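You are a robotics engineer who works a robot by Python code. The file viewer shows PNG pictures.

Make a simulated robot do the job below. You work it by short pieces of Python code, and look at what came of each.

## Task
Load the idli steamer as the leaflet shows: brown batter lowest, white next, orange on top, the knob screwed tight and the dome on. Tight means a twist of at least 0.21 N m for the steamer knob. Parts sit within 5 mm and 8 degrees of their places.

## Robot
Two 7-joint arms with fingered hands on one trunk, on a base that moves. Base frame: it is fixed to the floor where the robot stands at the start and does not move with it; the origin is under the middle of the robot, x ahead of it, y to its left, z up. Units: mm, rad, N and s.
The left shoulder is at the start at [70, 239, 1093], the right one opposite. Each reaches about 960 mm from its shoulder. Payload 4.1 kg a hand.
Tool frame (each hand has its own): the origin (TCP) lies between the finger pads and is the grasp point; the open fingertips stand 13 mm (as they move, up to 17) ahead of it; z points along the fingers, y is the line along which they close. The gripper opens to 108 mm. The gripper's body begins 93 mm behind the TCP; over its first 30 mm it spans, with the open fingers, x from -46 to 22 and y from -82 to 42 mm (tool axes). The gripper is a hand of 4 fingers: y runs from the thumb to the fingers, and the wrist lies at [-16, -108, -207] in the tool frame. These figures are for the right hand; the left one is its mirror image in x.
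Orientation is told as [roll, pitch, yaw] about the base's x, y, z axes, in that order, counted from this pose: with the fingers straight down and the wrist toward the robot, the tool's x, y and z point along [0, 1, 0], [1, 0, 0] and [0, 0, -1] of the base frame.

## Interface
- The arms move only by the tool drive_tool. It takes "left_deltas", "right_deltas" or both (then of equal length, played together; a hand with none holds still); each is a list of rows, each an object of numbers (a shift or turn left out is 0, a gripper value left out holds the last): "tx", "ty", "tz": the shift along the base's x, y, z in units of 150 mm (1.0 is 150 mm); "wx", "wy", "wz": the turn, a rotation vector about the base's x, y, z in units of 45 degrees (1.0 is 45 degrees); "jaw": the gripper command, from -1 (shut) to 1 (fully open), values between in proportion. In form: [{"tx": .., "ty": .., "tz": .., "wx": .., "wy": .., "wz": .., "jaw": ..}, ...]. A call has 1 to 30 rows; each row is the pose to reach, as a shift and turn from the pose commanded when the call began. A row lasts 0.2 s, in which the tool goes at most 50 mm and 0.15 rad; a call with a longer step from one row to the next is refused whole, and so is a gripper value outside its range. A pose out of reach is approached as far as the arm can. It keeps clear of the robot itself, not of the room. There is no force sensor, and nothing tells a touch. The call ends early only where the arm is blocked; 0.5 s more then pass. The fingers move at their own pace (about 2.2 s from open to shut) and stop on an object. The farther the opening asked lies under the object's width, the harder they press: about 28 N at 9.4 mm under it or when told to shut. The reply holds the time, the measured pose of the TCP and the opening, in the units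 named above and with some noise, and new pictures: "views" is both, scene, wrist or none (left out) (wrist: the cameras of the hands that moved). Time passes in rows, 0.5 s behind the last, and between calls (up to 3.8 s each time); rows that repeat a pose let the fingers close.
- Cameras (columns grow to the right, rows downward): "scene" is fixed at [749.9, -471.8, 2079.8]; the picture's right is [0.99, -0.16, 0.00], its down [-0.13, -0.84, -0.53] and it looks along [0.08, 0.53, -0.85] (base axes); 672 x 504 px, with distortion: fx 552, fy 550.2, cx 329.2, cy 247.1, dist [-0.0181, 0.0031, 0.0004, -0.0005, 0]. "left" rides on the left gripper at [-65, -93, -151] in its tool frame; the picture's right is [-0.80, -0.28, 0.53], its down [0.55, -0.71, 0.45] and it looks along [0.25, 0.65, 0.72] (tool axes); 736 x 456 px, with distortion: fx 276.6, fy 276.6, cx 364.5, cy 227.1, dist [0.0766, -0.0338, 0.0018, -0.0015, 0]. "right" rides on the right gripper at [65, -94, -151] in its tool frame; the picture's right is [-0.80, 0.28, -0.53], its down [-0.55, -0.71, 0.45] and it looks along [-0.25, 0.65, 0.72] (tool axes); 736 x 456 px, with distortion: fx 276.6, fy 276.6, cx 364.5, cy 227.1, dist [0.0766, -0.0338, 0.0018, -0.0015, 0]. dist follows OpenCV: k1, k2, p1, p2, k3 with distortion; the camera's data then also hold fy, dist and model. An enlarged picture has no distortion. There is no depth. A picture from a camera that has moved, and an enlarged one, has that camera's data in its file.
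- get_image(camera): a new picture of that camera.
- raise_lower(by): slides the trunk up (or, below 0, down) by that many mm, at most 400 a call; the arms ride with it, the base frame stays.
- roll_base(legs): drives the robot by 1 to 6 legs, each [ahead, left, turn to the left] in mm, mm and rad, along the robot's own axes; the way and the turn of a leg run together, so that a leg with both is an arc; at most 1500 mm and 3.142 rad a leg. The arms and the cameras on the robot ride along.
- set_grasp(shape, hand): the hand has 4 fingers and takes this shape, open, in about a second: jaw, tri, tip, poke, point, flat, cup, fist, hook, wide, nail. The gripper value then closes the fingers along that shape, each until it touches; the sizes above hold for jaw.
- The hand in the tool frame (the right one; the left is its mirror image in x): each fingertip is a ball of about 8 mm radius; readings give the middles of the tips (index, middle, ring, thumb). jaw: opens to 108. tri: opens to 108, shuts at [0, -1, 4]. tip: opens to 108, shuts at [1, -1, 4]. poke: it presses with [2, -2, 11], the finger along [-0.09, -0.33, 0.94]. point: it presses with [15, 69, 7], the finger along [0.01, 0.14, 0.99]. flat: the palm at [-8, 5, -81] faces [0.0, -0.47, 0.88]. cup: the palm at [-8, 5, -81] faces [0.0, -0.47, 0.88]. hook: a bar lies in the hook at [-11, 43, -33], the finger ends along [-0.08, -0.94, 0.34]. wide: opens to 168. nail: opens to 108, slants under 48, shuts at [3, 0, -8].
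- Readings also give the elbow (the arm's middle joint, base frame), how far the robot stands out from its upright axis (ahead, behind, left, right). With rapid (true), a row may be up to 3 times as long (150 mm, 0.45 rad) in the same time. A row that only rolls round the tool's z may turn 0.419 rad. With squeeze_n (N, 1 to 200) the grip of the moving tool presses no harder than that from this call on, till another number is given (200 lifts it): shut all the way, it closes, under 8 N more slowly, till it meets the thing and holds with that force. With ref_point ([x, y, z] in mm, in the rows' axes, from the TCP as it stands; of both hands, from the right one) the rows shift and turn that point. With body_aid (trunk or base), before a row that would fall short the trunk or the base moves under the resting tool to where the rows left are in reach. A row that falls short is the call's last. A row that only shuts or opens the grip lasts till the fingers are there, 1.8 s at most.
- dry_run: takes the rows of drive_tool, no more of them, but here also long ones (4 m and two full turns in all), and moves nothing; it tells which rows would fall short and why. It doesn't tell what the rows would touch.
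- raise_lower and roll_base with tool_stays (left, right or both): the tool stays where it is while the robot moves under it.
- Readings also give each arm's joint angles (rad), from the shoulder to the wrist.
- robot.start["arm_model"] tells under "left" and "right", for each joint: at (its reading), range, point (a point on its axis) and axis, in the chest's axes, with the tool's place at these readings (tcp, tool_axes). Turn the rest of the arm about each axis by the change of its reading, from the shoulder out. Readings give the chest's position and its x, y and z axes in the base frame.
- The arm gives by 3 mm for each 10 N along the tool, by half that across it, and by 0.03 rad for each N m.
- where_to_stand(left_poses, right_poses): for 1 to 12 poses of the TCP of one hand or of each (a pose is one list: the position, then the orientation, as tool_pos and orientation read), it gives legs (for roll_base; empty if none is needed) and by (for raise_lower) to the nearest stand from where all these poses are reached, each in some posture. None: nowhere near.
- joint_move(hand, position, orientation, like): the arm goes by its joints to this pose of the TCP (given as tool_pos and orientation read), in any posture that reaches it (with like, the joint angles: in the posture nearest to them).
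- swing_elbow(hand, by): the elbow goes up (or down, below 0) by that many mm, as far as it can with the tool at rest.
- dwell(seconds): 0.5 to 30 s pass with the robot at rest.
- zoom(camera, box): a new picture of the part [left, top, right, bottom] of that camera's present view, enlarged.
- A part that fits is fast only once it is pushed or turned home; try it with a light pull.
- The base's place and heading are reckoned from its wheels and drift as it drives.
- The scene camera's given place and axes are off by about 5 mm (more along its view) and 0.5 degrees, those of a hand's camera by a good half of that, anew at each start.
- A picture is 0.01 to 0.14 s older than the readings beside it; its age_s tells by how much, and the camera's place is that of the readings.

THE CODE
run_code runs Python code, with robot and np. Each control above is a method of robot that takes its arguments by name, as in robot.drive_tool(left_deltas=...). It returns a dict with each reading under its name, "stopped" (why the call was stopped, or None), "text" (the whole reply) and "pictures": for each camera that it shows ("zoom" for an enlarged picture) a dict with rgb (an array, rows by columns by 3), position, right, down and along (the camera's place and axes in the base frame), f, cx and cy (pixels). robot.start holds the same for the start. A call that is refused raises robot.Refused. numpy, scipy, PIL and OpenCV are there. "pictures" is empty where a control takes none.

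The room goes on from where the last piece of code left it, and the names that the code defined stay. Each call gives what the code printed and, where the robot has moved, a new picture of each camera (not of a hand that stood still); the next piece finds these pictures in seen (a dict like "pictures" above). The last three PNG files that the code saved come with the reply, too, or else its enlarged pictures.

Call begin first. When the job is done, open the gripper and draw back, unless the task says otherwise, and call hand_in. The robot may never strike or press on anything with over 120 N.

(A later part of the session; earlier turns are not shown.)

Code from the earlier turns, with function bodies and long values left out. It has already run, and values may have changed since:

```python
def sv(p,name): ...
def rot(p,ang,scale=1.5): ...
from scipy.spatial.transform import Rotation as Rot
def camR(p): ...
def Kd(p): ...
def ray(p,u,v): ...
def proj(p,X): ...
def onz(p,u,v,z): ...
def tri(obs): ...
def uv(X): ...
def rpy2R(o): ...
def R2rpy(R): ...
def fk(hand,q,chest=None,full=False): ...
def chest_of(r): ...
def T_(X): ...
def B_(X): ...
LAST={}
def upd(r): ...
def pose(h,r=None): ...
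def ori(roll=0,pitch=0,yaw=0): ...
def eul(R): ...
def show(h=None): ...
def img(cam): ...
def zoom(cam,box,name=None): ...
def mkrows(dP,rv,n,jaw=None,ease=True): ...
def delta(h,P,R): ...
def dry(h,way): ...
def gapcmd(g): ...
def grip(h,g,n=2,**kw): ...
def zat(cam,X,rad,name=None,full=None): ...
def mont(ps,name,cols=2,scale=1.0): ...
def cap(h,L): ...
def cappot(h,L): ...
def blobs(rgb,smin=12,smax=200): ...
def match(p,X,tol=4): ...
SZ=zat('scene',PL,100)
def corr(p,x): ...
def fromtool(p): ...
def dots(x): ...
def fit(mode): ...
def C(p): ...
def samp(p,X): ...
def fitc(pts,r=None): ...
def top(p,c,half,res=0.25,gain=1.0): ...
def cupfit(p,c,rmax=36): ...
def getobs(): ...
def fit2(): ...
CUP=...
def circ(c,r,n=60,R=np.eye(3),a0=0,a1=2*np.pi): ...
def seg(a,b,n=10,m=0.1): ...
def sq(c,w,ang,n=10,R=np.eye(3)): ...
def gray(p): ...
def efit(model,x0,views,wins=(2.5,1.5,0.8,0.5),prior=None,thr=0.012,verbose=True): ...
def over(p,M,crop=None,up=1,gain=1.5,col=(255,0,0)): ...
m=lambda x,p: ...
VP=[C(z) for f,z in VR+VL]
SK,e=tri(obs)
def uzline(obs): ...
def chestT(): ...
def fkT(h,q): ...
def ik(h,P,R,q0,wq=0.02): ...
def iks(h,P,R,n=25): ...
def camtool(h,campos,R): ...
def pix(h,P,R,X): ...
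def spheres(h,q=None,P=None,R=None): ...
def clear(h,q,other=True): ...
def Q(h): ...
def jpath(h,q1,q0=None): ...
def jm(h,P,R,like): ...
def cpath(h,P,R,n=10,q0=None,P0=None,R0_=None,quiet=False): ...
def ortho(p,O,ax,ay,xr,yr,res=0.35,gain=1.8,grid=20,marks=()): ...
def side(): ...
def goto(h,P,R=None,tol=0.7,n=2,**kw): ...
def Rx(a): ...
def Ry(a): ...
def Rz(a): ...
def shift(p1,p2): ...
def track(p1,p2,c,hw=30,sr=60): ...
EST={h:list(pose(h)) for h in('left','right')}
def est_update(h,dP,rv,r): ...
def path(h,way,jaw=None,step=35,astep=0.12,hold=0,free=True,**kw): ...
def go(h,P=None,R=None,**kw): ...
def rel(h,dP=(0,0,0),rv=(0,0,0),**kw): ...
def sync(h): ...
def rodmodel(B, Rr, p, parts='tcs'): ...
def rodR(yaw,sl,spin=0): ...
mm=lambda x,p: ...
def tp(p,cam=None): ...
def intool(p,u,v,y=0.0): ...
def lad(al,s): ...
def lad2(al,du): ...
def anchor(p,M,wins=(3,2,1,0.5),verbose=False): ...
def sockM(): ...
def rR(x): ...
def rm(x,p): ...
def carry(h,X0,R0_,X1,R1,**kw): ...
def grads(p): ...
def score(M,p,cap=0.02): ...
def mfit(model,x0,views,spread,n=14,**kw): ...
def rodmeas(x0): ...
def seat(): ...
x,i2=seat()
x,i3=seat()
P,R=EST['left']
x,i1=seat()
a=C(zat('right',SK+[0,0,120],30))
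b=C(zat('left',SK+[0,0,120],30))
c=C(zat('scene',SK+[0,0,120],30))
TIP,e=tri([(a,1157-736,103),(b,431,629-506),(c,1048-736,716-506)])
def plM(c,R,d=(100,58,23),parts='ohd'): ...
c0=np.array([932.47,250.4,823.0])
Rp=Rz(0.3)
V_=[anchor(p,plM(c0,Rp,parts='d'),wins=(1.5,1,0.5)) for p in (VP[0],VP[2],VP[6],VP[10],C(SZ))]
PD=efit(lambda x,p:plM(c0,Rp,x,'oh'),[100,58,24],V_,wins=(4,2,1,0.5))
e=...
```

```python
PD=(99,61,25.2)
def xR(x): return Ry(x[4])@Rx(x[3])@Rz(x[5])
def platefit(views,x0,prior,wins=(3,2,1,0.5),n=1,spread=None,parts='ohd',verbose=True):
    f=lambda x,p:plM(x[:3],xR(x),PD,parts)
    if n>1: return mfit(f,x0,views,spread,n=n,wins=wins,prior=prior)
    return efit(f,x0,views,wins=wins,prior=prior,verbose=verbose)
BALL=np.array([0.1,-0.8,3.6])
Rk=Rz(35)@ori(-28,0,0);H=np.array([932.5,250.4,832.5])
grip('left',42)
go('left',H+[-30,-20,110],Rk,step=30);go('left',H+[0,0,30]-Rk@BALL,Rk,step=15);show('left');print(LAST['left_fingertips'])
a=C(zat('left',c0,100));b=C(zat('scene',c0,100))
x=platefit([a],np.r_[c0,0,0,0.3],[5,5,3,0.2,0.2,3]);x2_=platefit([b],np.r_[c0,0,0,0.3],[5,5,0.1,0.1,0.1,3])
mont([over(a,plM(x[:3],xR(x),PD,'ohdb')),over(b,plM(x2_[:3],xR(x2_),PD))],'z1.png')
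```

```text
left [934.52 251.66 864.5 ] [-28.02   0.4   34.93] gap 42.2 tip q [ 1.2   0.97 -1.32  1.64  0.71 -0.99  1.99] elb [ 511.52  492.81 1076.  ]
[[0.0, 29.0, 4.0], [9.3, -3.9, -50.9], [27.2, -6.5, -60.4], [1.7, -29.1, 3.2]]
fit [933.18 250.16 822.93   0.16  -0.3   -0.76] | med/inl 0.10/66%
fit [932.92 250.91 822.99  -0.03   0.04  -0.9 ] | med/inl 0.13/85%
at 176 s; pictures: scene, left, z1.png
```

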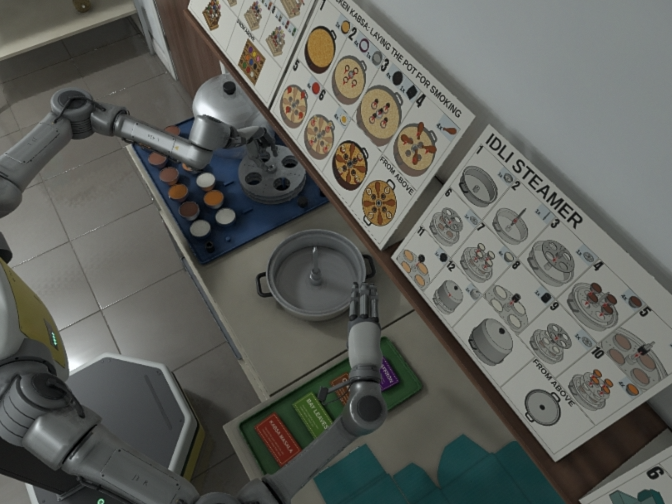

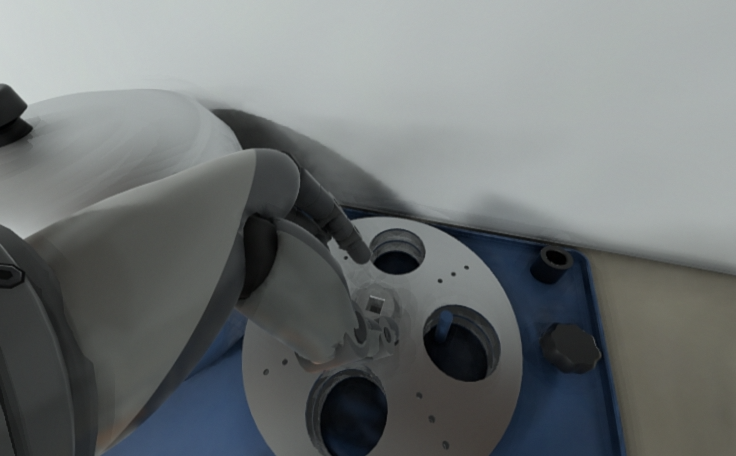

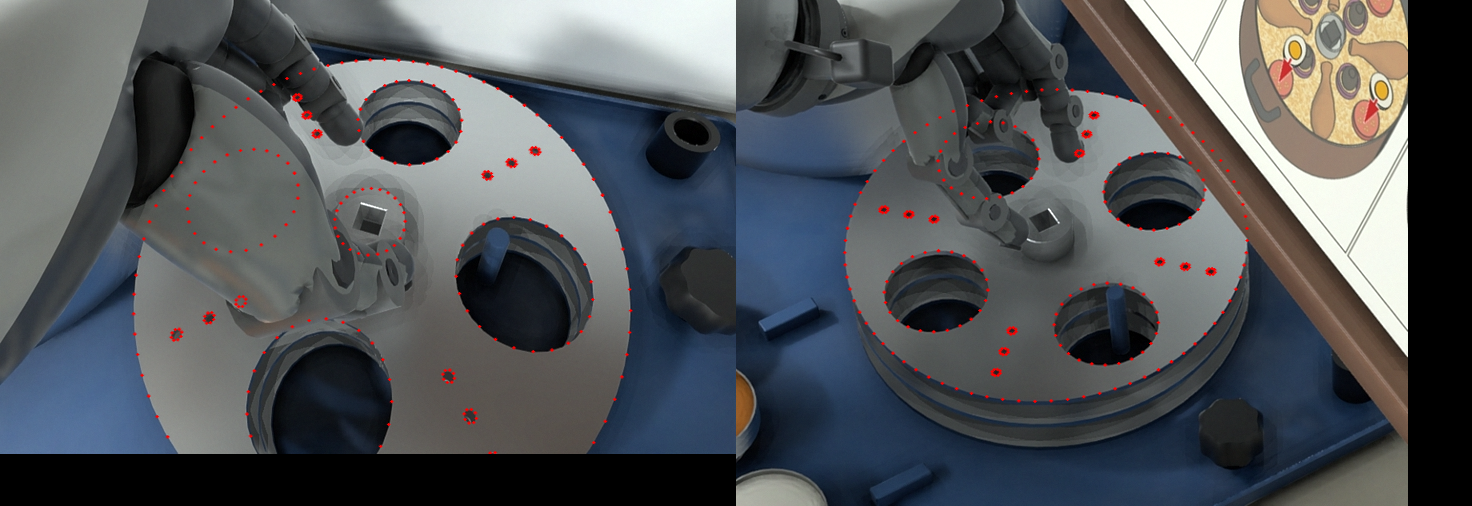

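```python
def ballmid():
    ft=np.array(LAST['left_fingertips']);return (ft[0]+ft[3])/2
BALL=np.array([0.3,-0.8,3.6])
go('left',x[:3]+[0,0,12]-Rk@BALL,Rk,step=7)
a=C(zat('left',c0,100));x=platefit([a],x,[5,5,3,0.2,0.2,3])
err=x[:3]+[0,0,9.5]-(EST['left'][0]+EST['left'][1]@BALL);print('err',err);rel('left',err)
a=C(zat('left',c0,100));x=platefit([a],x,[5,5,3,0.2,0.2,3])
print('err',x[:3]+[0,0,9.5]-(EST['left'][0]+EST['left'][1]@BALL))
grip('left',0,n=1,squeeze_n=16);grip('left',0,n=2);print(LAST['left_finger_gap'],LAST['left_fingertips'])
a=C(zat('left',c0,100));x=platefit([a],x,[5,5,3,1,1,3])
rel('left',(0,0,13),step=3);print(LAST['left_finger_gap'],LAST['left_fingertips']);show('left')
a=C(zat('left',c0,100));b=C(zat('scene',c0,100));c=C(zat('right',c0,60))
x=platefit([a,b],x+[0,0,12,0,0,0],[5,5,5,3,3,3],n=6,spread=np.array([1,1,2,2,2,1]))
mont([over(a,plM(x[:3],xR(x),PD,'ohdb')),c],'z1.png')
```

```text
fit [933.1  249.15 822.58   0.11   0.01  -0.76] | med/inl 0.11/67%
err [ 0.31 -0.94 -3.02]
fit [933.14 248.88 821.51   0.68  -1.36  -0.33] | med/inl 0.12/62%
err [-0.41 -0.78 -1.77]
23.3 [[-0.3, 16.5, 4.2], [9.2, -3.1, -54.4], [26.7, -7.1, -62.1], [0.8, -20.1, 3.1]]
fit [933.2  249.61 822.02   0.84  -1.6   -0.36] | med/inl 0.12/69%
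21.2 [[0.4, 18.4, 4.2], [9.1, -2.3, -62.8], [26.8, -3.6, -70.8], [0.8, -20.1, 3.1]]
left [932.33 252.37 847.9 ] [-28.13  -0.17  34.81] gap 21.2 tip q [ 1.16  0.96 -1.31  1.63  0.66 -0.98  2.  ] elb [ 506.75  493.86 1058.3 ]
fit [932.77 250.33 835.11   0.08  -0.94  -0.92] | med/inl 0.21/60% 0.16/80%
score 0.74
at 181 s; pictures: scene, left, z1.png
```

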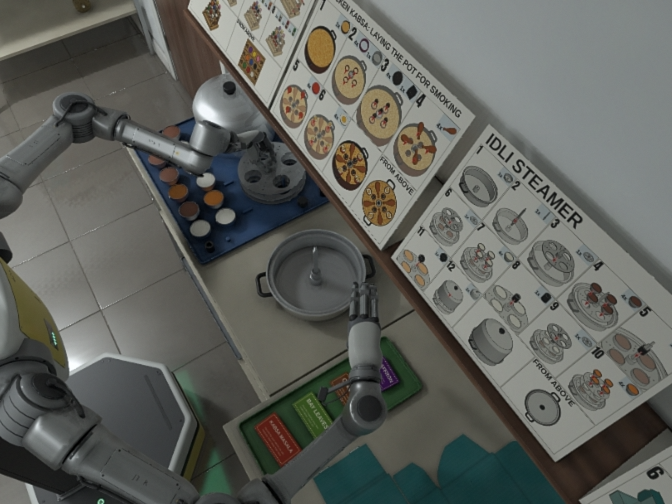

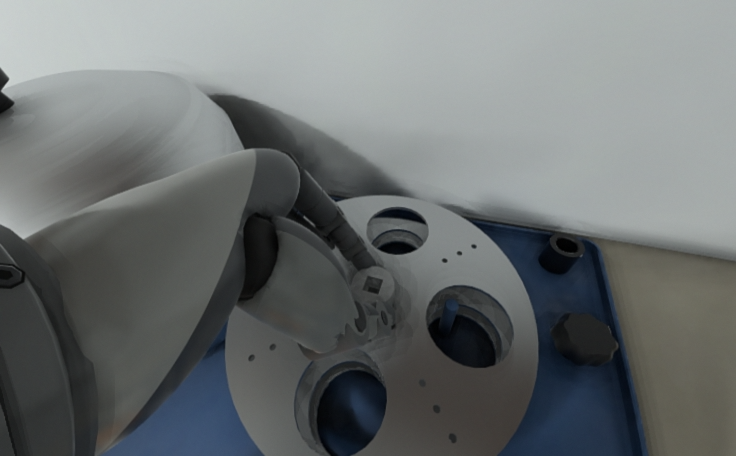

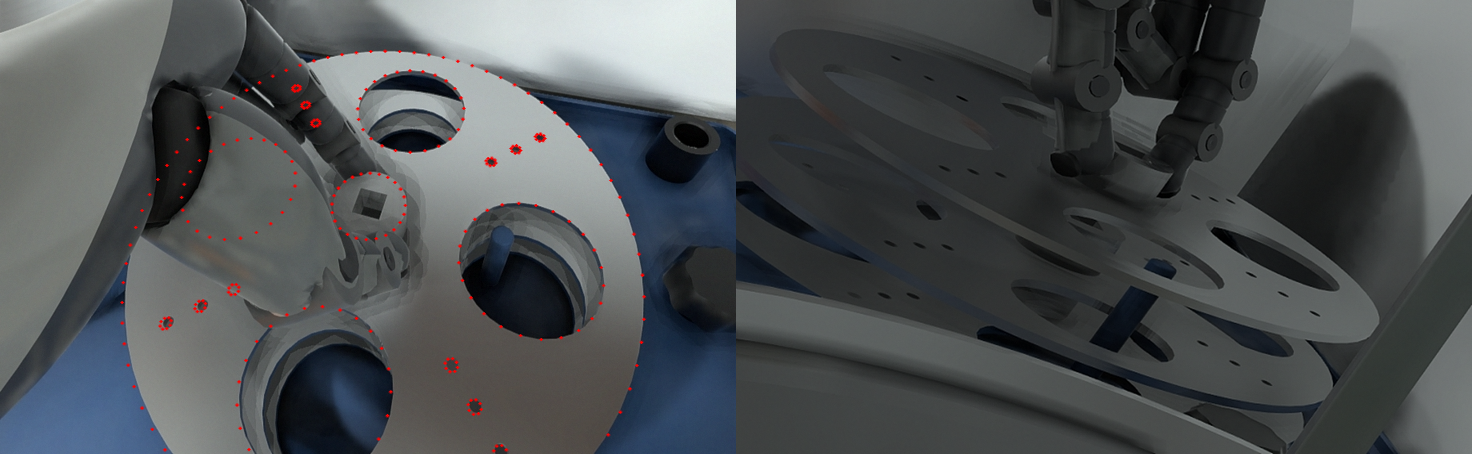

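```python
def held(X,R):  # remember a held thing in the tool frame
    P,Rt=EST['left'];return Rt.T@(np.array(X)-P),Rt.T@R
def hp(hd,X,R):  # hand pose that puts the held thing at (X,R)
    Rt=R@hd[1].T;return np.array(X,float)-Rt@hd[0],Rt
def now(hd):
    P,Rt=EST['left'];return P+Rt@hd[0],Rt@hd[1]
def asx(X,R):
    e=Rot.from_matrix(R).as_euler('YXZ',degrees=True);return np.r_[X,e[1],e[0],e[2]]
x=platefit([a],x,[5,5,5,3,3,3]);hd=held(x[:3],xR(x))
scA=anchor(c if c['cam']=='scene' else C(zat('scene',SK+[0,0,120],30)),circ(SK+[0,0,24],12,30),wins=(1,0.5),verbose=True)
RR=Rz(-20.4)
way=[hp(hd,(925,225,870),Rz(0)),hp(hd,(880,150,960),Rz(-5)),hp(hd,(860,60,990),Rz(-12)),hp(hd,np.r_[TIP[:2],990],RR)]
path('left',way,step=20,astep=0.06);go('left',*hp(hd,np.r_[TIP[:2],972],RR),step=5);show('left');print(LAST['left_fingertips'])
X,R=now(hd)
a=C(zat('left',X,100));b=C(zat('scene',X,100));c=C(zat('right',X,60))
xa=platefit([a],asx(X,R),[5,5,5,3,3,3],n=4,spread=np.array([1,1,1,2,2,1]))
xb=platefit([b],xa,[5,5,0.1,0.2,0.2,3])
print(scA['shift'],TIP)
mont([over(a,plM(xa[:3],xR(xa),PD,'ohdb')),over(b,plM(xb[:3],xR(xb),PD,'ohdb')),over(c,plM(xa[:3],xR(xa),PD,'ob'))],'z1.png')
```

```text
fit [933.44 250.01 834.15   0.22  -1.14  -0.92] | med/inl 0.11/68%
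fit [ 0.53 -0.34] | med/inl 0.26/56%
left [ 860.03 -119.87  985.6 ] [-27.79   1.2   15.27] gap 20.7 tip q [ 1.57  0.45 -1.31  1.58  0.88 -1.24  2.01] elb [ 595.49  281.39 1134.2 ]
[[-1.5, 17.6, 3.7], [9.1, -2.3, -62.8], [26.8, -3.6, -70.8], [0.8, -20.1, 3.1]]
fit [ 858.93 -121.35  971.27   -0.12    0.23  -20.7 ] | med/inl 0.13/61%
score 0.57
fit [ 858.53 -120.47  971.25   -0.2     0.54  -20.66] | med/inl 0.13/81%
[ 0.6  -0.04  0.18] [ 857.95 -120.85  961.  ]
at 188 s; pictures: scene, left, z1.png
```

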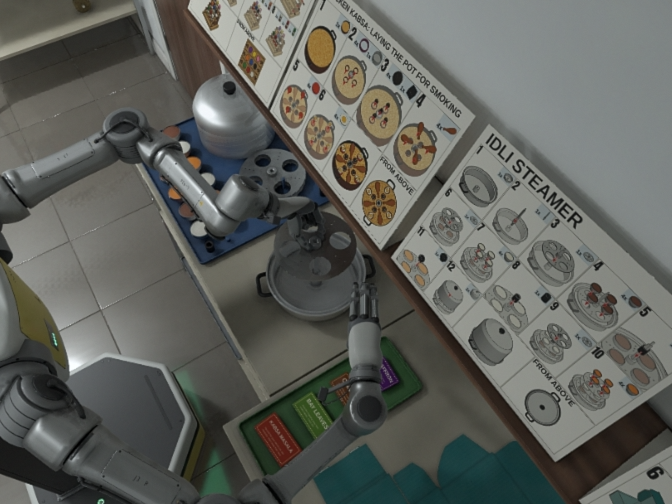

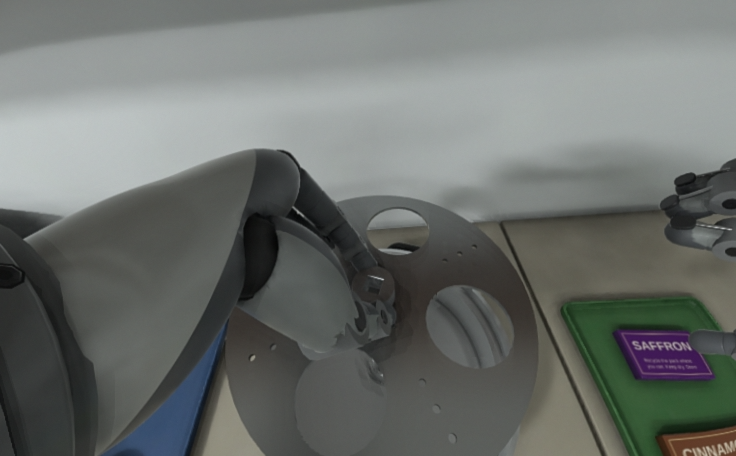

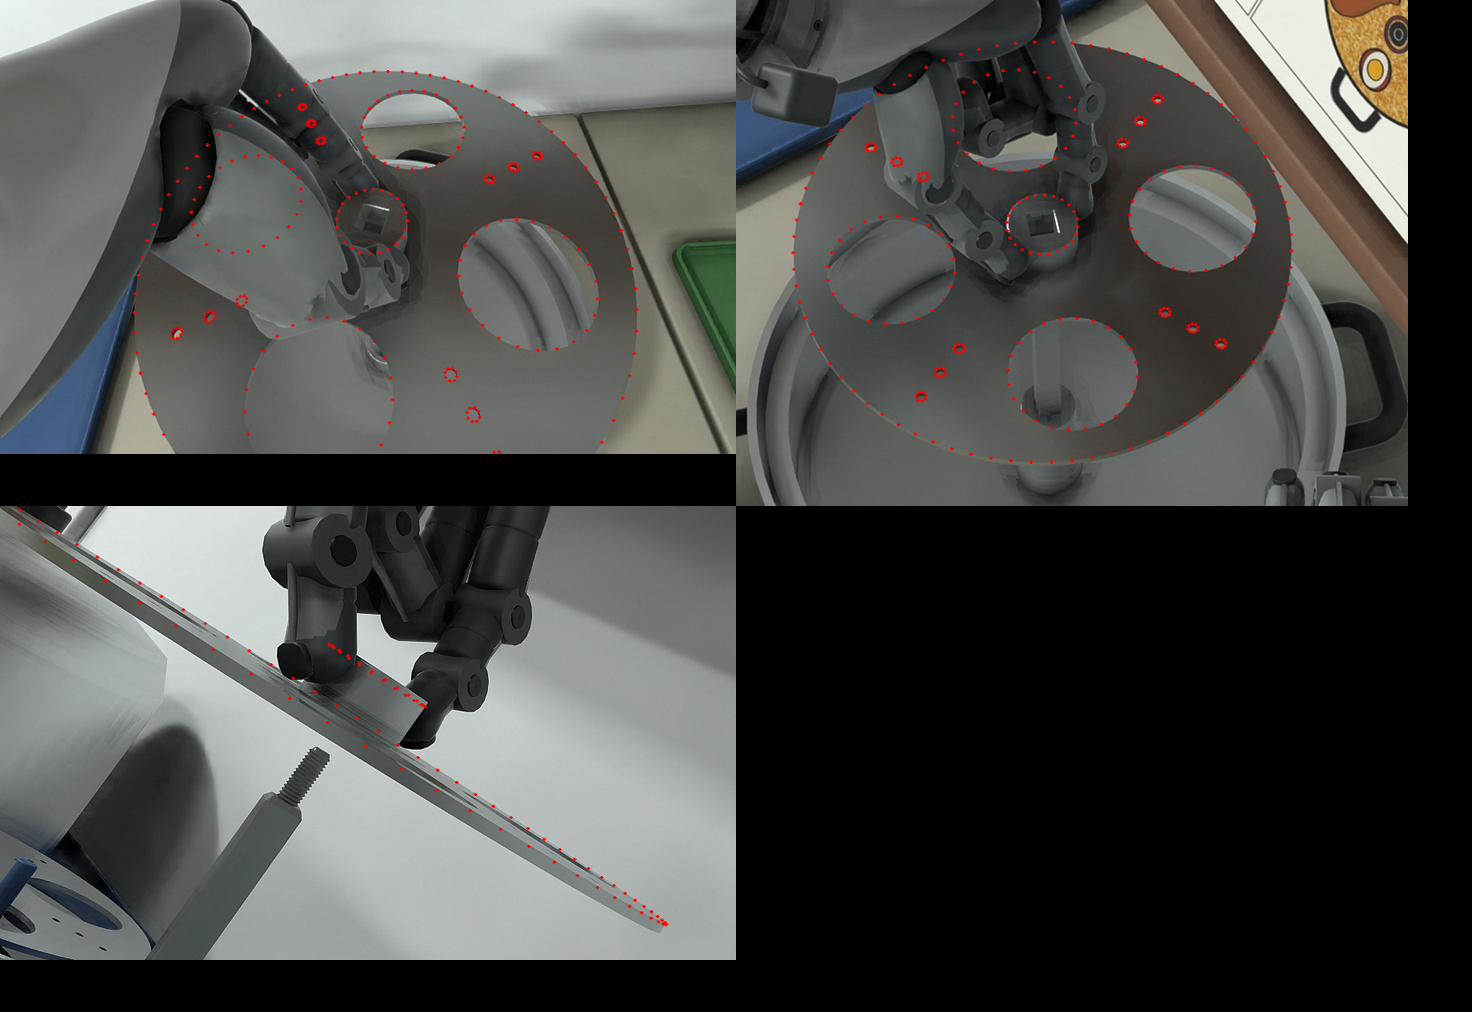

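```python
hd=held(xa[:3],xR(xa))
def plcheck(scene=True):
    X,R=now(hd);a=C(zat('left',X,100))
    xa=platefit([a],asx(X,R),[5,5,5,3,3,3],verbose=False)
    s=score(plM(xa[:3],xR(xa),PD),a)
    if s<0.45: xa=platefit([a],xa,[5,5,5,3,3,3],n=6,spread=np.array([1,1,1,3,3,2]))
    h2=held(xa[:3],xR(xa));print('plate',xa,'slip',h2[0]-hd[0],np.degrees(Rot.from_matrix(h2[1]@hd[1].T).as_rotvec()),'score %.2f'%s,'read z',pose('left')[0][2],'cmd z %.1f'%EST['left'][0][2])
    return xa,a
go('left',*hp(hd,np.r_[TIP[:2],955],RR),step=2.5);xa,a=plcheck()
c1=C(zat('right',TIP-[0,0,15],30))
go('left',*hp(hd,np.r_[TIP[:2],944],RR),step=1.5,free=False);xa,a=plcheck()
c2=C(zat('right',TIP-[0,0,15],30));a2=C(zat('left',xa[:3]+[0,0,14],15))
mont([c1,c2,a2],'z1.png',cols=3,scale=0.65)
```

```text
plate [ 858.16 -120.62  955.59   -0.      0.03  -20.26] slip [-0.01 -0.03  0.  ] [-0.16  0.01  0.02] score 0.59 read z 971.0 cmd z 970.4
plate [ 857.91 -120.83  944.01    0.03   -0.14  -20.3 ] slip [ 0.02 -0.03 -0.03] [-0.17 -0.01 -0.02] score 0.61 read z 958.9 cmd z 958.8
at 192 s; pictures: scene, left, z1.png
```

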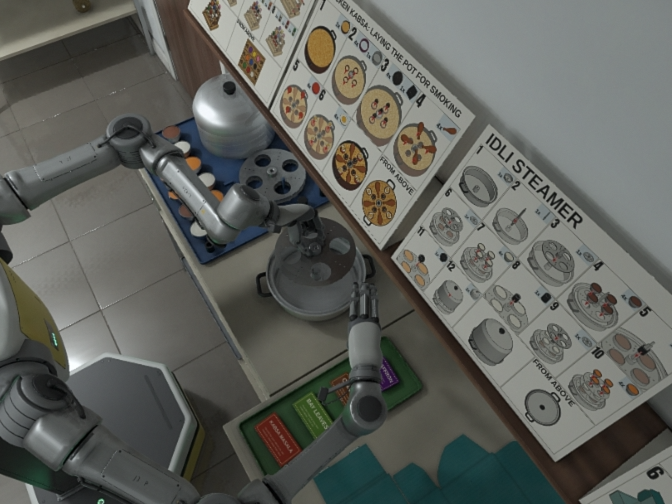

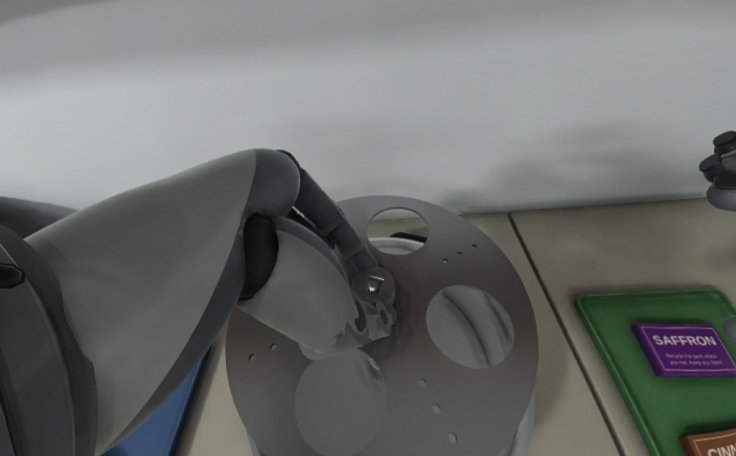

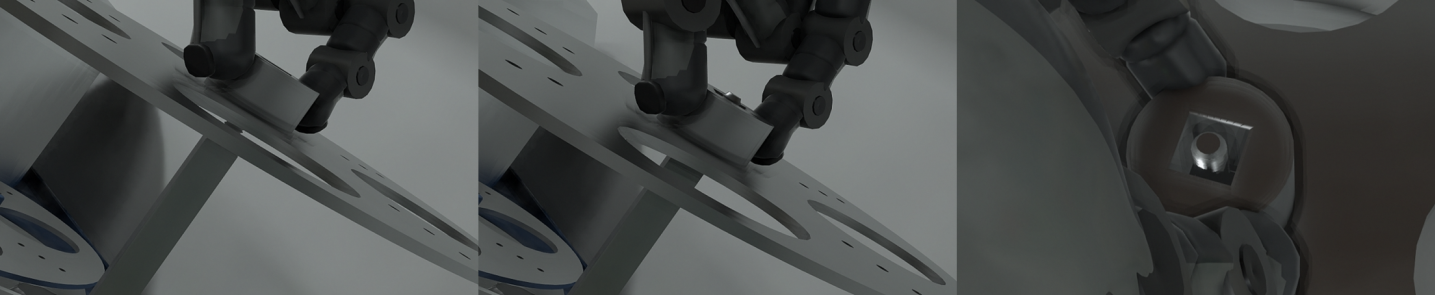

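```python
def slide_down(zs,tolz=1.2):
    for z in zs:
        X,R=now(hd);rel('left',(0,0,z-X[2]),step=3,free=False);xa,a=plcheck()
        h2=held(xa[:3],xR(xa));lag=pose('left')[0][2]-EST['left'][0][2]
        if np.linalg.norm(h2[0]-hd[0])>tolz or lag>3.0: print('check! lag',lag);return False
    return True
ok=slide_down([925,900,875,850])
c=C(zat('right',SK+[0,0,90],110));mont([c],'z1.png',cols=1)
```

```text
plate [ 857.82 -120.72  924.97    0.18   -0.13  -20.37] slip [ 0.16 -0.09 -0.05] [-0.17  0.14  0.05] score 0.62 read z 941.0 cmd z 939.8
plate [ 857.83 -120.86  900.03    0.06   -0.12  -20.31] slip [ 0.01 -0.12 -0.03] [-0.15  0.02 -0.02] score 0.64 read z 913.4 cmd z 914.8
plate [ 857.78 -120.72  875.04   -0.03   -0.15  -20.4 ] slip [ 0.13 -0.13 -0.12] [-0.12 -0.07  0.07] score 0.61 read z 889.4 cmd z 889.8
plate [ 857.83 -120.94  849.98    0.22   -0.17  -20.31] slip [-0.03 -0.14  0.05] [-0.24  0.16  0.02] score 0.59 read z 865.5 cmd z 864.8
at 201 s; pictures: scene, left, z1.png
```

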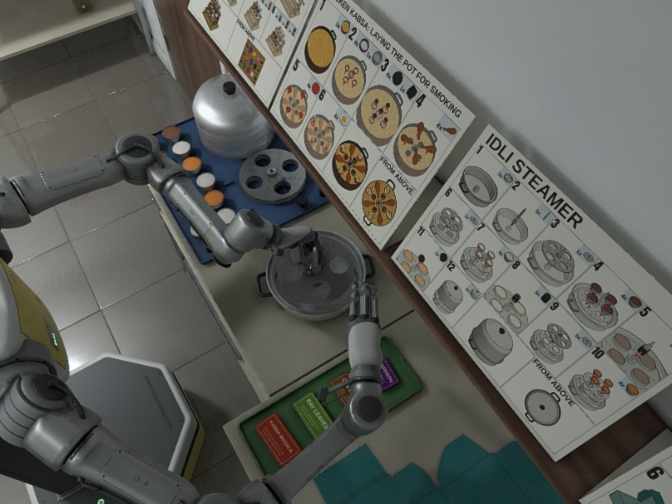

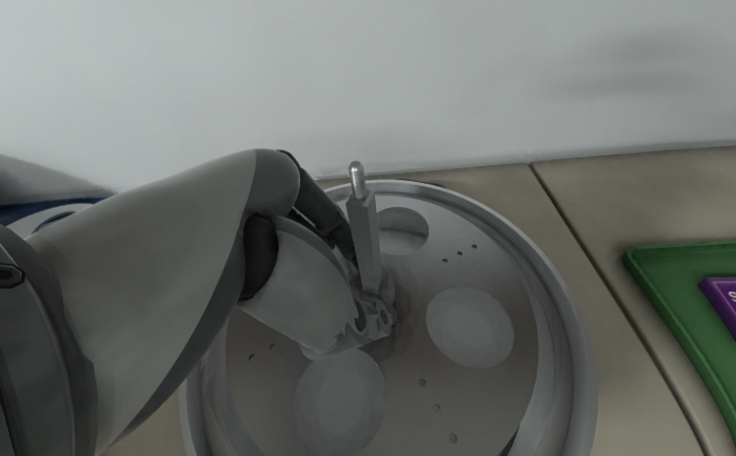

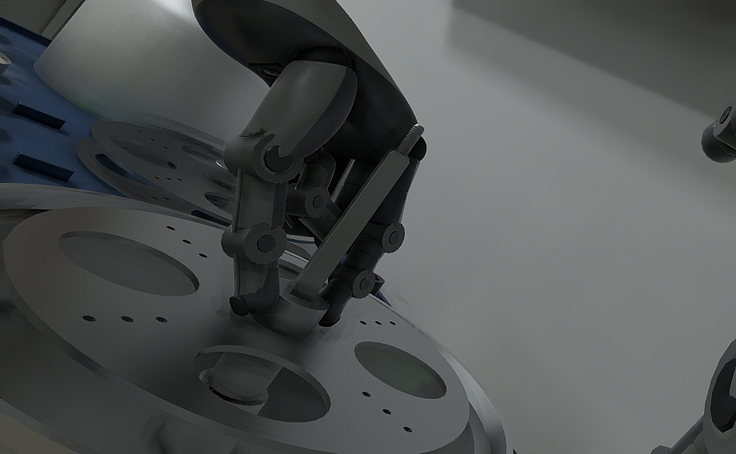

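```python
slide_down([844.0])
grip('left',44);P,R=EST['left'];rel('left',-R[:,2]*30+[0,0,5],step=8);rel('left',-R[:,2]*70,step=20)
PC=np.r_[SK[:2],845]
a=C(zat('left',PC,100));b=C(zat('scene',PC,100));c=C(zat('right',PC,90))
for p in (a,b,c): x=platefit([p],np.r_[PC,0,0,-20.4],[5,5,2 if p is not b else 0.1,1,1,3])
x=platefit([a,b,c],np.r_[PC,0,0,-20.4],[5,5,3,1,1,3]);XP1=x
mont([over(p,plM(x[:3],xR(x),PD,'ohdb')) for p in (a,c)],'z1.png')
```

```text
plate [ 857.77 -120.82  843.94    0.51    0.02  -20.31] slip [ 0.1  -0.17  0.02] [-0.15  0.49 -0.03] score 0.60 read z 859.3 cmd z 858.8
fit [ 858.29 -120.9   843.39    0.12    0.08  -20.31] | med/inl 0.11/72%
fit [ 858.59 -119.27  841.47    0.06    0.11  -20.21] | med/inl 0.11/90%
fit [ 859.05 -120.36  842.55    0.07    0.03  -20.28] | med/inl 0.09/94%
fit [ 858.49 -120.92  842.89    0.01    0.04  -20.29] | med/inl 0.15/70% 0.45/44% 0.09/91%
at 206 s; pictures: scene, left, z1.png
```

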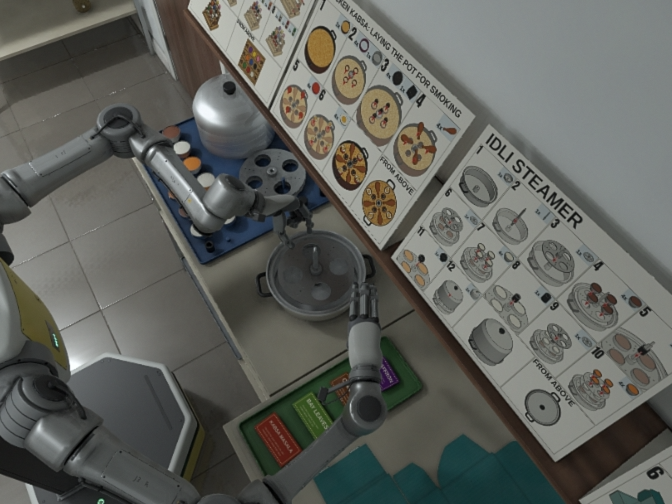

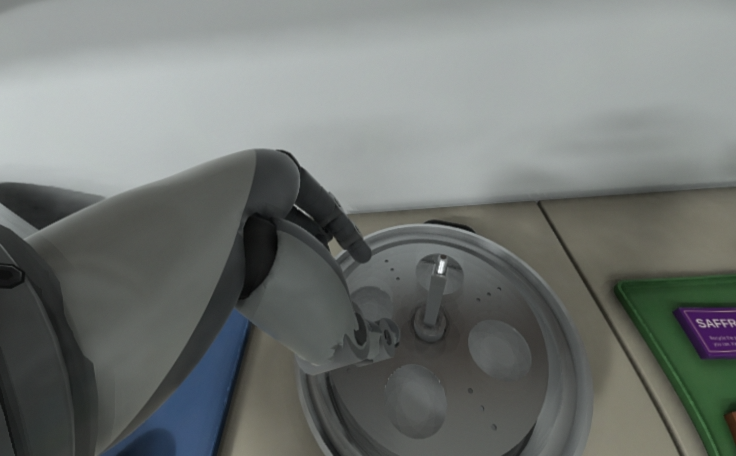

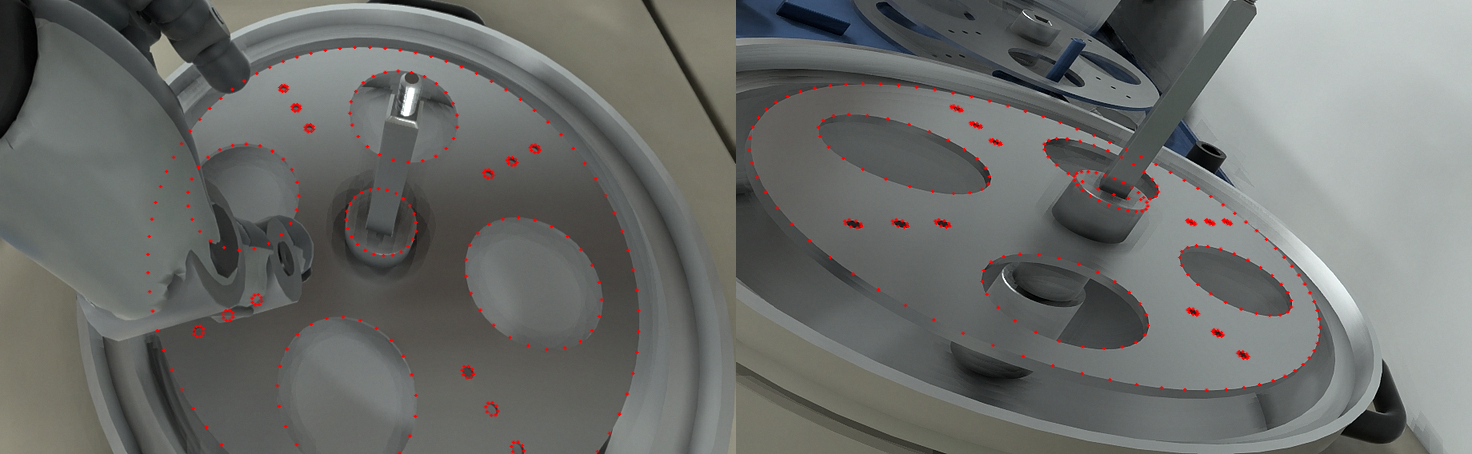

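```python
go('left',(800,40,1000),Rz(15)@ori(-20,0,0),step=25)
p=C(zat('right',CUP[6]-[0,0,12],25))
dirv=CUP[6]-p['position'];dirv[2]=0;dirv/=np.linalg.norm(dirv);axr=np.array([dirv[1],-dirv[0],0])
i1=ortho(p,CUP[6],axr,[0,0,-1],(-40,40),(-15,45),res=0.15,grid=10)
p=C(zat('right',CUP[0]-[0,0,12],25))
i2=ortho(p,CUP[0],axr,[0,0,-1],(-40,40),(-15,45),res=0.15,grid=10)
R=ori(0,-52,52);P=camtool('right',(650,-490,1010),R);print(P);cpath('right',P,R);go('right',P,R);show('right')
mont([i1,i2],'z1.png')
```

```text
[ 812.06 -391.49  990.41]
right path clear [115. 172. 114. 332.] ikerr 0.000 q [ 0.55  1.29 -0.61  1.32 -0.09  0.84  1.42]
right [ 811.16 -390.6   991.1 ] [ -0.29 -52.31  52.52] gap 107.8 jaw q [ 0.53  1.29 -0.6   1.33 -0.08  0.84  1.41] elb [ 340.77 -567.46 1019.3 ]
at 209 s; pictures: scene, right, left, z1.png
```

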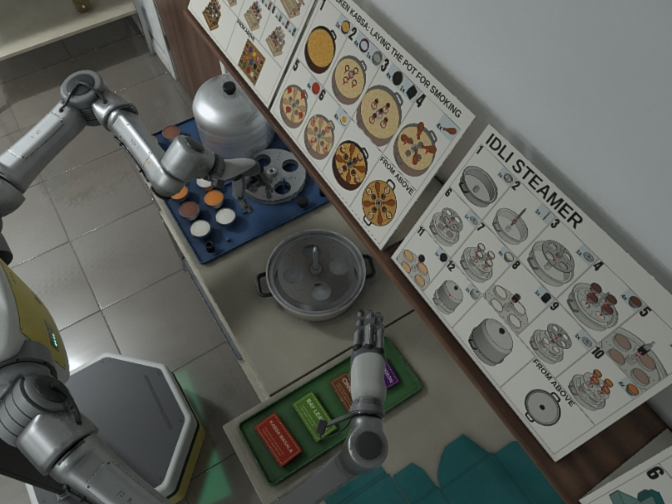

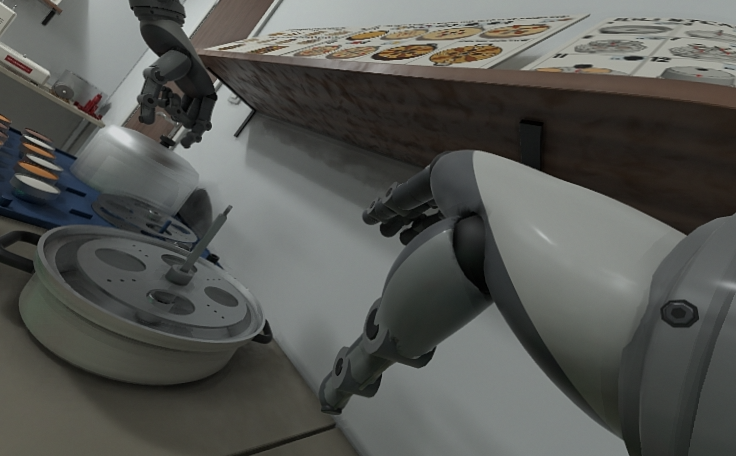

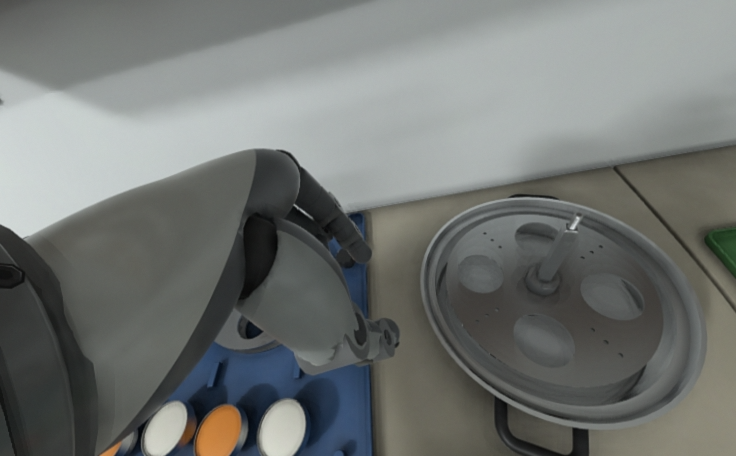

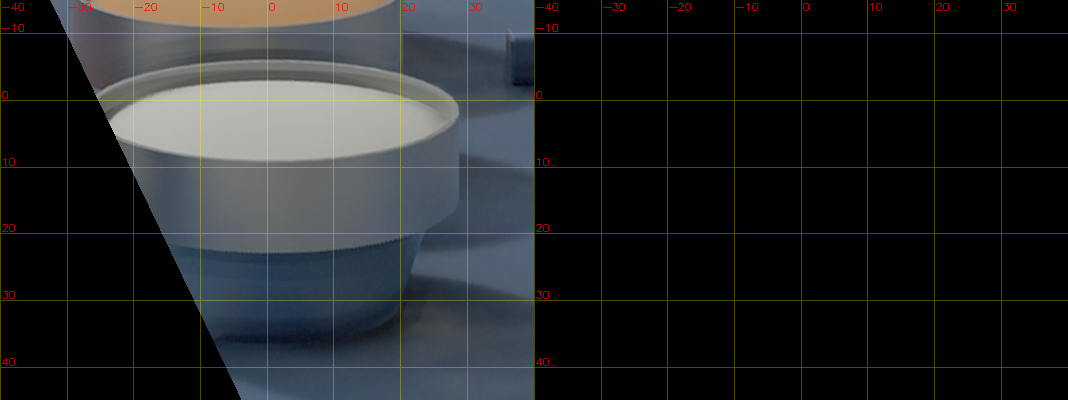

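```python
DC=np.array([933.7,478.4,783.5])
go('left',(740,120,1000),Rz(15)@ori(-10,0,0),step=25)
ims=[]
for cam in ('right','left'):
    p=C(zat(cam,DC+[0,0,100],120))
    dirv=DC-p['position'];dirv[2]=0;dirv/=np.linalg.norm(dirv);axr=np.array([dirv[1],-dirv[0],0])
    ims.append(ortho(p,DC,axr,[0,0,-1],(-150,150),(-210,40),res=0.42,grid=20,gain=1.3))
mont(ims,'z1.png')
```

```text
at 210 s; pictures: scene, left, z1.png
```

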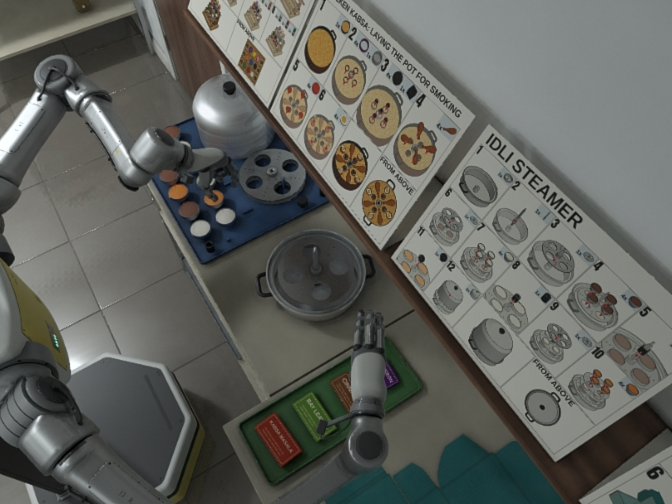

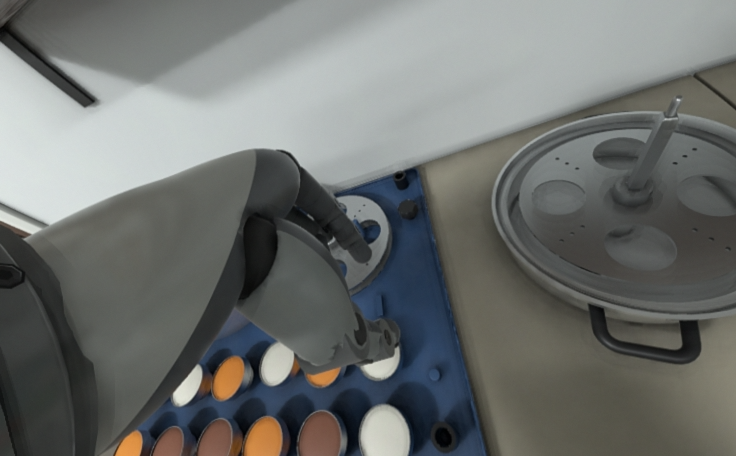

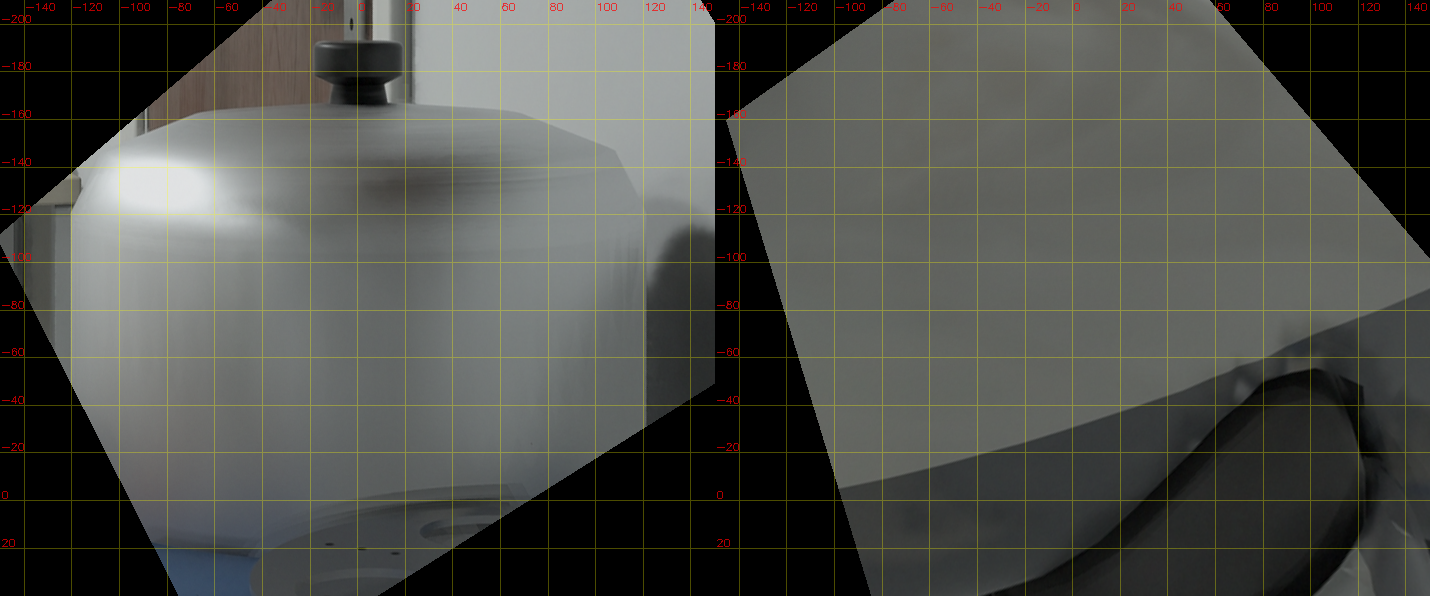

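```python
def caps(a,b,ra,rb,n=5): return [np.r_[np.array(a,float)*(1-s)+np.array(b,float)*s,ra*(1-s)+rb*s] for s in np.linspace(0,1,n)]
def handS(g):
    t=(g-28)/32.
    I=[(0,g/2+8,4),(0,32+13*t,-10),(-2,39+9*t,-38),(-8,32,-85)];Th=[(1,-g/2-8,3),(0,-34-13*t,-19),(0,-42-4*t,-56),(-5,-33,-100)]
    S=caps(I[0],I[1],8.5,9,3)+caps(I[1],I[2],9,9.5)+caps(I[2],I[3],10,12)+caps(Th[0],Th[1],8.5,10,3)+caps(Th[1],Th[2],10,13)+caps(Th[2],Th[3],14,19)
    S+=caps((10,32,-85),(9,32,-35),10,9)+caps((9,32,-35),(9,4,-35),9,9)+caps((28,30,-85),(27,25,-42),10,9)+caps((27,25,-42),(27,0,-44),9,9)
    for xx in (-6,12,32): S+=caps((xx,28,-88),(xx,-40,-128),14,19)
    S+=[np.array(s,float) for s in [(16,-75,-163,42),(16,-108,-207,60),(-65,-93,-151,24),(-40,-92,-160,14)]]
    return np.array(S)
def dcyl(X,c,r,z0,z1): return np.hypot(np.maximum(np.hypot(X[:,0]-c[0],X[:,1]-c[1])-r,0),np.maximum(np.maximum(X[:,2]-z1,z0-X[:,2]),0))
WORLD=dict(tray=set(range(12)),placed=[],dome=True,stack=806,plate=843)
def hclear(P,R,g=60,extra=None,skip=(),verbose=False):
    S=handS(g);S=np.c_[P+S[:,:3]@R.T,S[:,3]]
    if extra is not None: S=np.vstack([S,extra])
    X,r=S[:,:3],S[:,3];o={}
    o['shelf']=np.hypot(np.maximum(864-X[:,0],0),np.maximum(1200-X[:,2],0))-r
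    o['wall']=1052-X[:,0]-r
    if 'rod' not in skip: o['rod']=np.minimum(dcyl(X,SK,7,817,945),dcyl(X,SK,3,945,961))-r
    if WORLD['dome']: o['dome']=np.minimum.reduce([dcyl(X,DC,121,783,912),dcyl(X,DC,112,783,932),dcyl(X,DC,80,783,950),dcyl(X,DC,19,783,976)])-r
    cu=[dcyl(X,CUP[i],28,783,814) for i in WORLD['tray'] if i not in skip]+[dcyl(X,c,28,c[2]-30,c[2]) for c in WORLD['placed']]
    if cu: o['cups']=np.min(cu,0)-r
    if 'pot' not in skip: o['pot']=np.hypot(np.hypot(X[:,0]-SK[0],X[:,1]-SK[1])-124,np.maximum(X[:,2]-843,0))-r-3
    return {k:round(float(v.min())) for k,v in o.items()}
def wclear(way,g=60,start=None,cup=False,skip=(),arm=True):
    Pa,Ra=start or EST['left'];res={}
    for P,R in way:
        rv=Rot.from_matrix(R@Ra.T).as_rotvec()
        for s in np.linspace(0,1,14):
            Pi=Pa+(np.array(P)-Pa)*s;Ri=Rot.from_rotvec(rv*s).as_matrix()@Ra;ex=None
            if cup:
                c=Pi+Ri@BALL;ex=np.array([np.r_[c+[rr*np.cos(a),rr*np.sin(a),dz],4] for a in np.arange(0,6.28,0.4) for rr,dz in((24,0),(24,-6),(15,-21))])
            for k,v in hclear(Pi,Ri,g,ex,skip).items(): res[k]=min(res.get(k,999),v)
        Pa,Ra=np.array(P,float),R
    return res
def armway(way,q=None,start=None):
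    q=Q('left') if q is None else q;Pp,Rp=start or EST['left'];cs=[];es=[]
    for P,R in way:
        q,c,e=cpath('left',P,R,4,q,Pp,Rp,quiet=True);cs.append(c);es.append(e);Pp,Rp=P,R
    return q,np.min(cs,0),round(max(es),3)
HOLE={'A':(-20.3,-62,-12),'B':(69.7,0,-12),'C':(159.7,35,-12),'D':(-110.3,-20,12)}
def bp(X,R): return np.array(X,float)-R@BALL,R
def cupplan(i,k,zp,yawp,pc=None,ang0=-20.3):
    ang,yaw,roll=HOLE[k];ang=ang+ang0+20.3
    pc=SK if pc is None else pc
    Hc=np.r_[pc[:2]+61*np.array([np.cos(np.radians(ang)),np.sin(np.radians(ang))]),zp]
    Rk=Rz(yawp)@ori(roll,0,0);Rl=Rz(yaw)@ori(roll,0,0);G=np.r_[CUP[i][:2],809.0];zc=zp+14+25.5+18
    up=bp(G+[0,0,zc-809],Rk)
    mid={'A':[(770,120,-20),(925,30,-62)],'B':[(770,120,0),(870,20,0)],'C':[(740,100,20),(760,-60,35)],'D':[(730,100,0),(720,-110,-10),(770,-190,-20)]}[k]
    via=[bp((u,v,zc),Rz(y)@ori(roll,0,0)) for u,v,y in mid]
    return dict(i=i,k=k,G=G,Rk=Rk,Rl=Rl,H=Hc,zc=zc,up=up,via=via,over=bp(np.r_[Hc[:2],zc],Rl),down=bp(Hc+[0,0,9.5],Rl))
def plancheck(pl):
    g=bp(pl['G'],pl['Rk']);print(pl['i'],pl['k'],'pick',wclear([g],68,pl['up'],skip=(pl['i'],)))
    print('   carry',wclear(pl['via']+[pl['over']],56,pl['up'],True,skip=(pl['i'],)),'down',wclear([pl['down']],68,pl['over']))
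    q,c,e=armway([pl['up'],g]);print('   arm',q,c,e,end=' ');print(*armway([pl['up']]+pl['via']+[pl['over'],pl['down']],q,g))
PLN=[cupplan(11,'A',843,-35),cupplan(4,'D',843,-35),cupplan(3,'B',843,-35),cupplan(1,'C',843,35)]
for pl in PLN: plancheck(pl)
```

```text
11 A pick {'shelf': 136, 'wall': 238, 'rod': 644, 'dome': 22, 'cups': 25, 'pot': 524}
   carry {'shelf': 37, 'wall': 55, 'rod': 24, 'dome': 14, 'cups': 62, 'pot': 30} down {'shelf': 37, 'wall': 65, 'rod': 26, 'dome': 343, 'cups': 279, 'pot': 17}
   arm [ 0.91  1.42 -1.02  1.29  2.21 -1.   -0.7 ] [134. 220.  37. 550.] 0.001 [ 1.55 -0.02 -0.85  0.37  1.58 -1.07 -0.48] [ 34.  54.  59. 214.] 0.167
4 D pick {'shelf': 248, 'wall': 337, 'rod': 572, 'dome': 99, 'cups': 12, 'pot': 452}
   carry {'shelf': 105, 'wall': 164, 'rod': 26, 'dome': 101, 'cups': 62, 'pot': 30} down {'shelf': 105, 'wall': 161, 'rod': 29, 'dome': 517, 'cups': 315, 'pot': 37}
   arm [ 1.04  1.76 -1.55  2.14  0.99 -0.38  0.35] [151. 249.  41. 527.] 0.001 [ 1.6   0.09 -1.48  1.18  0.93 -1.24  1.16] [103. 136.  63. 130.] 0.0
3 B pick {'shelf': 206, 'wall': 315, 'rod': 507, 'dome': 81, 'cups': 8, 'pot': 387}
   carry {'shelf': 74, 'wall': 115, 'rod': 26, 'dome': 101, 'cups': 62, 'pot': 30} down {'shelf': 74, 'wall': 112, 'rod': 46, 'dome': 354, 'cups': 224, 'pot': 27}
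   arm [ 1.02  1.62 -1.31  2.02  1.88 -0.55 -0.12] [149. 246.  37. 524.] 0.001 [ 1.4   0.43 -1.34  1.45  0.84 -1.14  1.52] [ 72.  90.  59. 246.] 0.001
1 C pick {'shelf': 262, 'wall': 337, 'rod': 360, 'dome': 164, 'cups': 13, 'pot': 269}
   carry {'shelf': 149, 'wall': 206, 'rod': 26, 'dome': 169, 'cups': 62, 'pot': 30} down {'shelf': 149, 'wall': 203, 'rod': 35, 'dome': 404, 'cups': 221, 'pot': 23}
   arm [ 0.7   1.07 -1.    2.42  0.47 -1.72  2.  ] [157. 256.  37. 460.] 0.003 [ 1.31  0.19 -1.19  1.52  0.62 -1.81  2.1 ] [147. 189.  59. 172.] 0.0
at 210 s; pictures: none, as the robot has not moved
```

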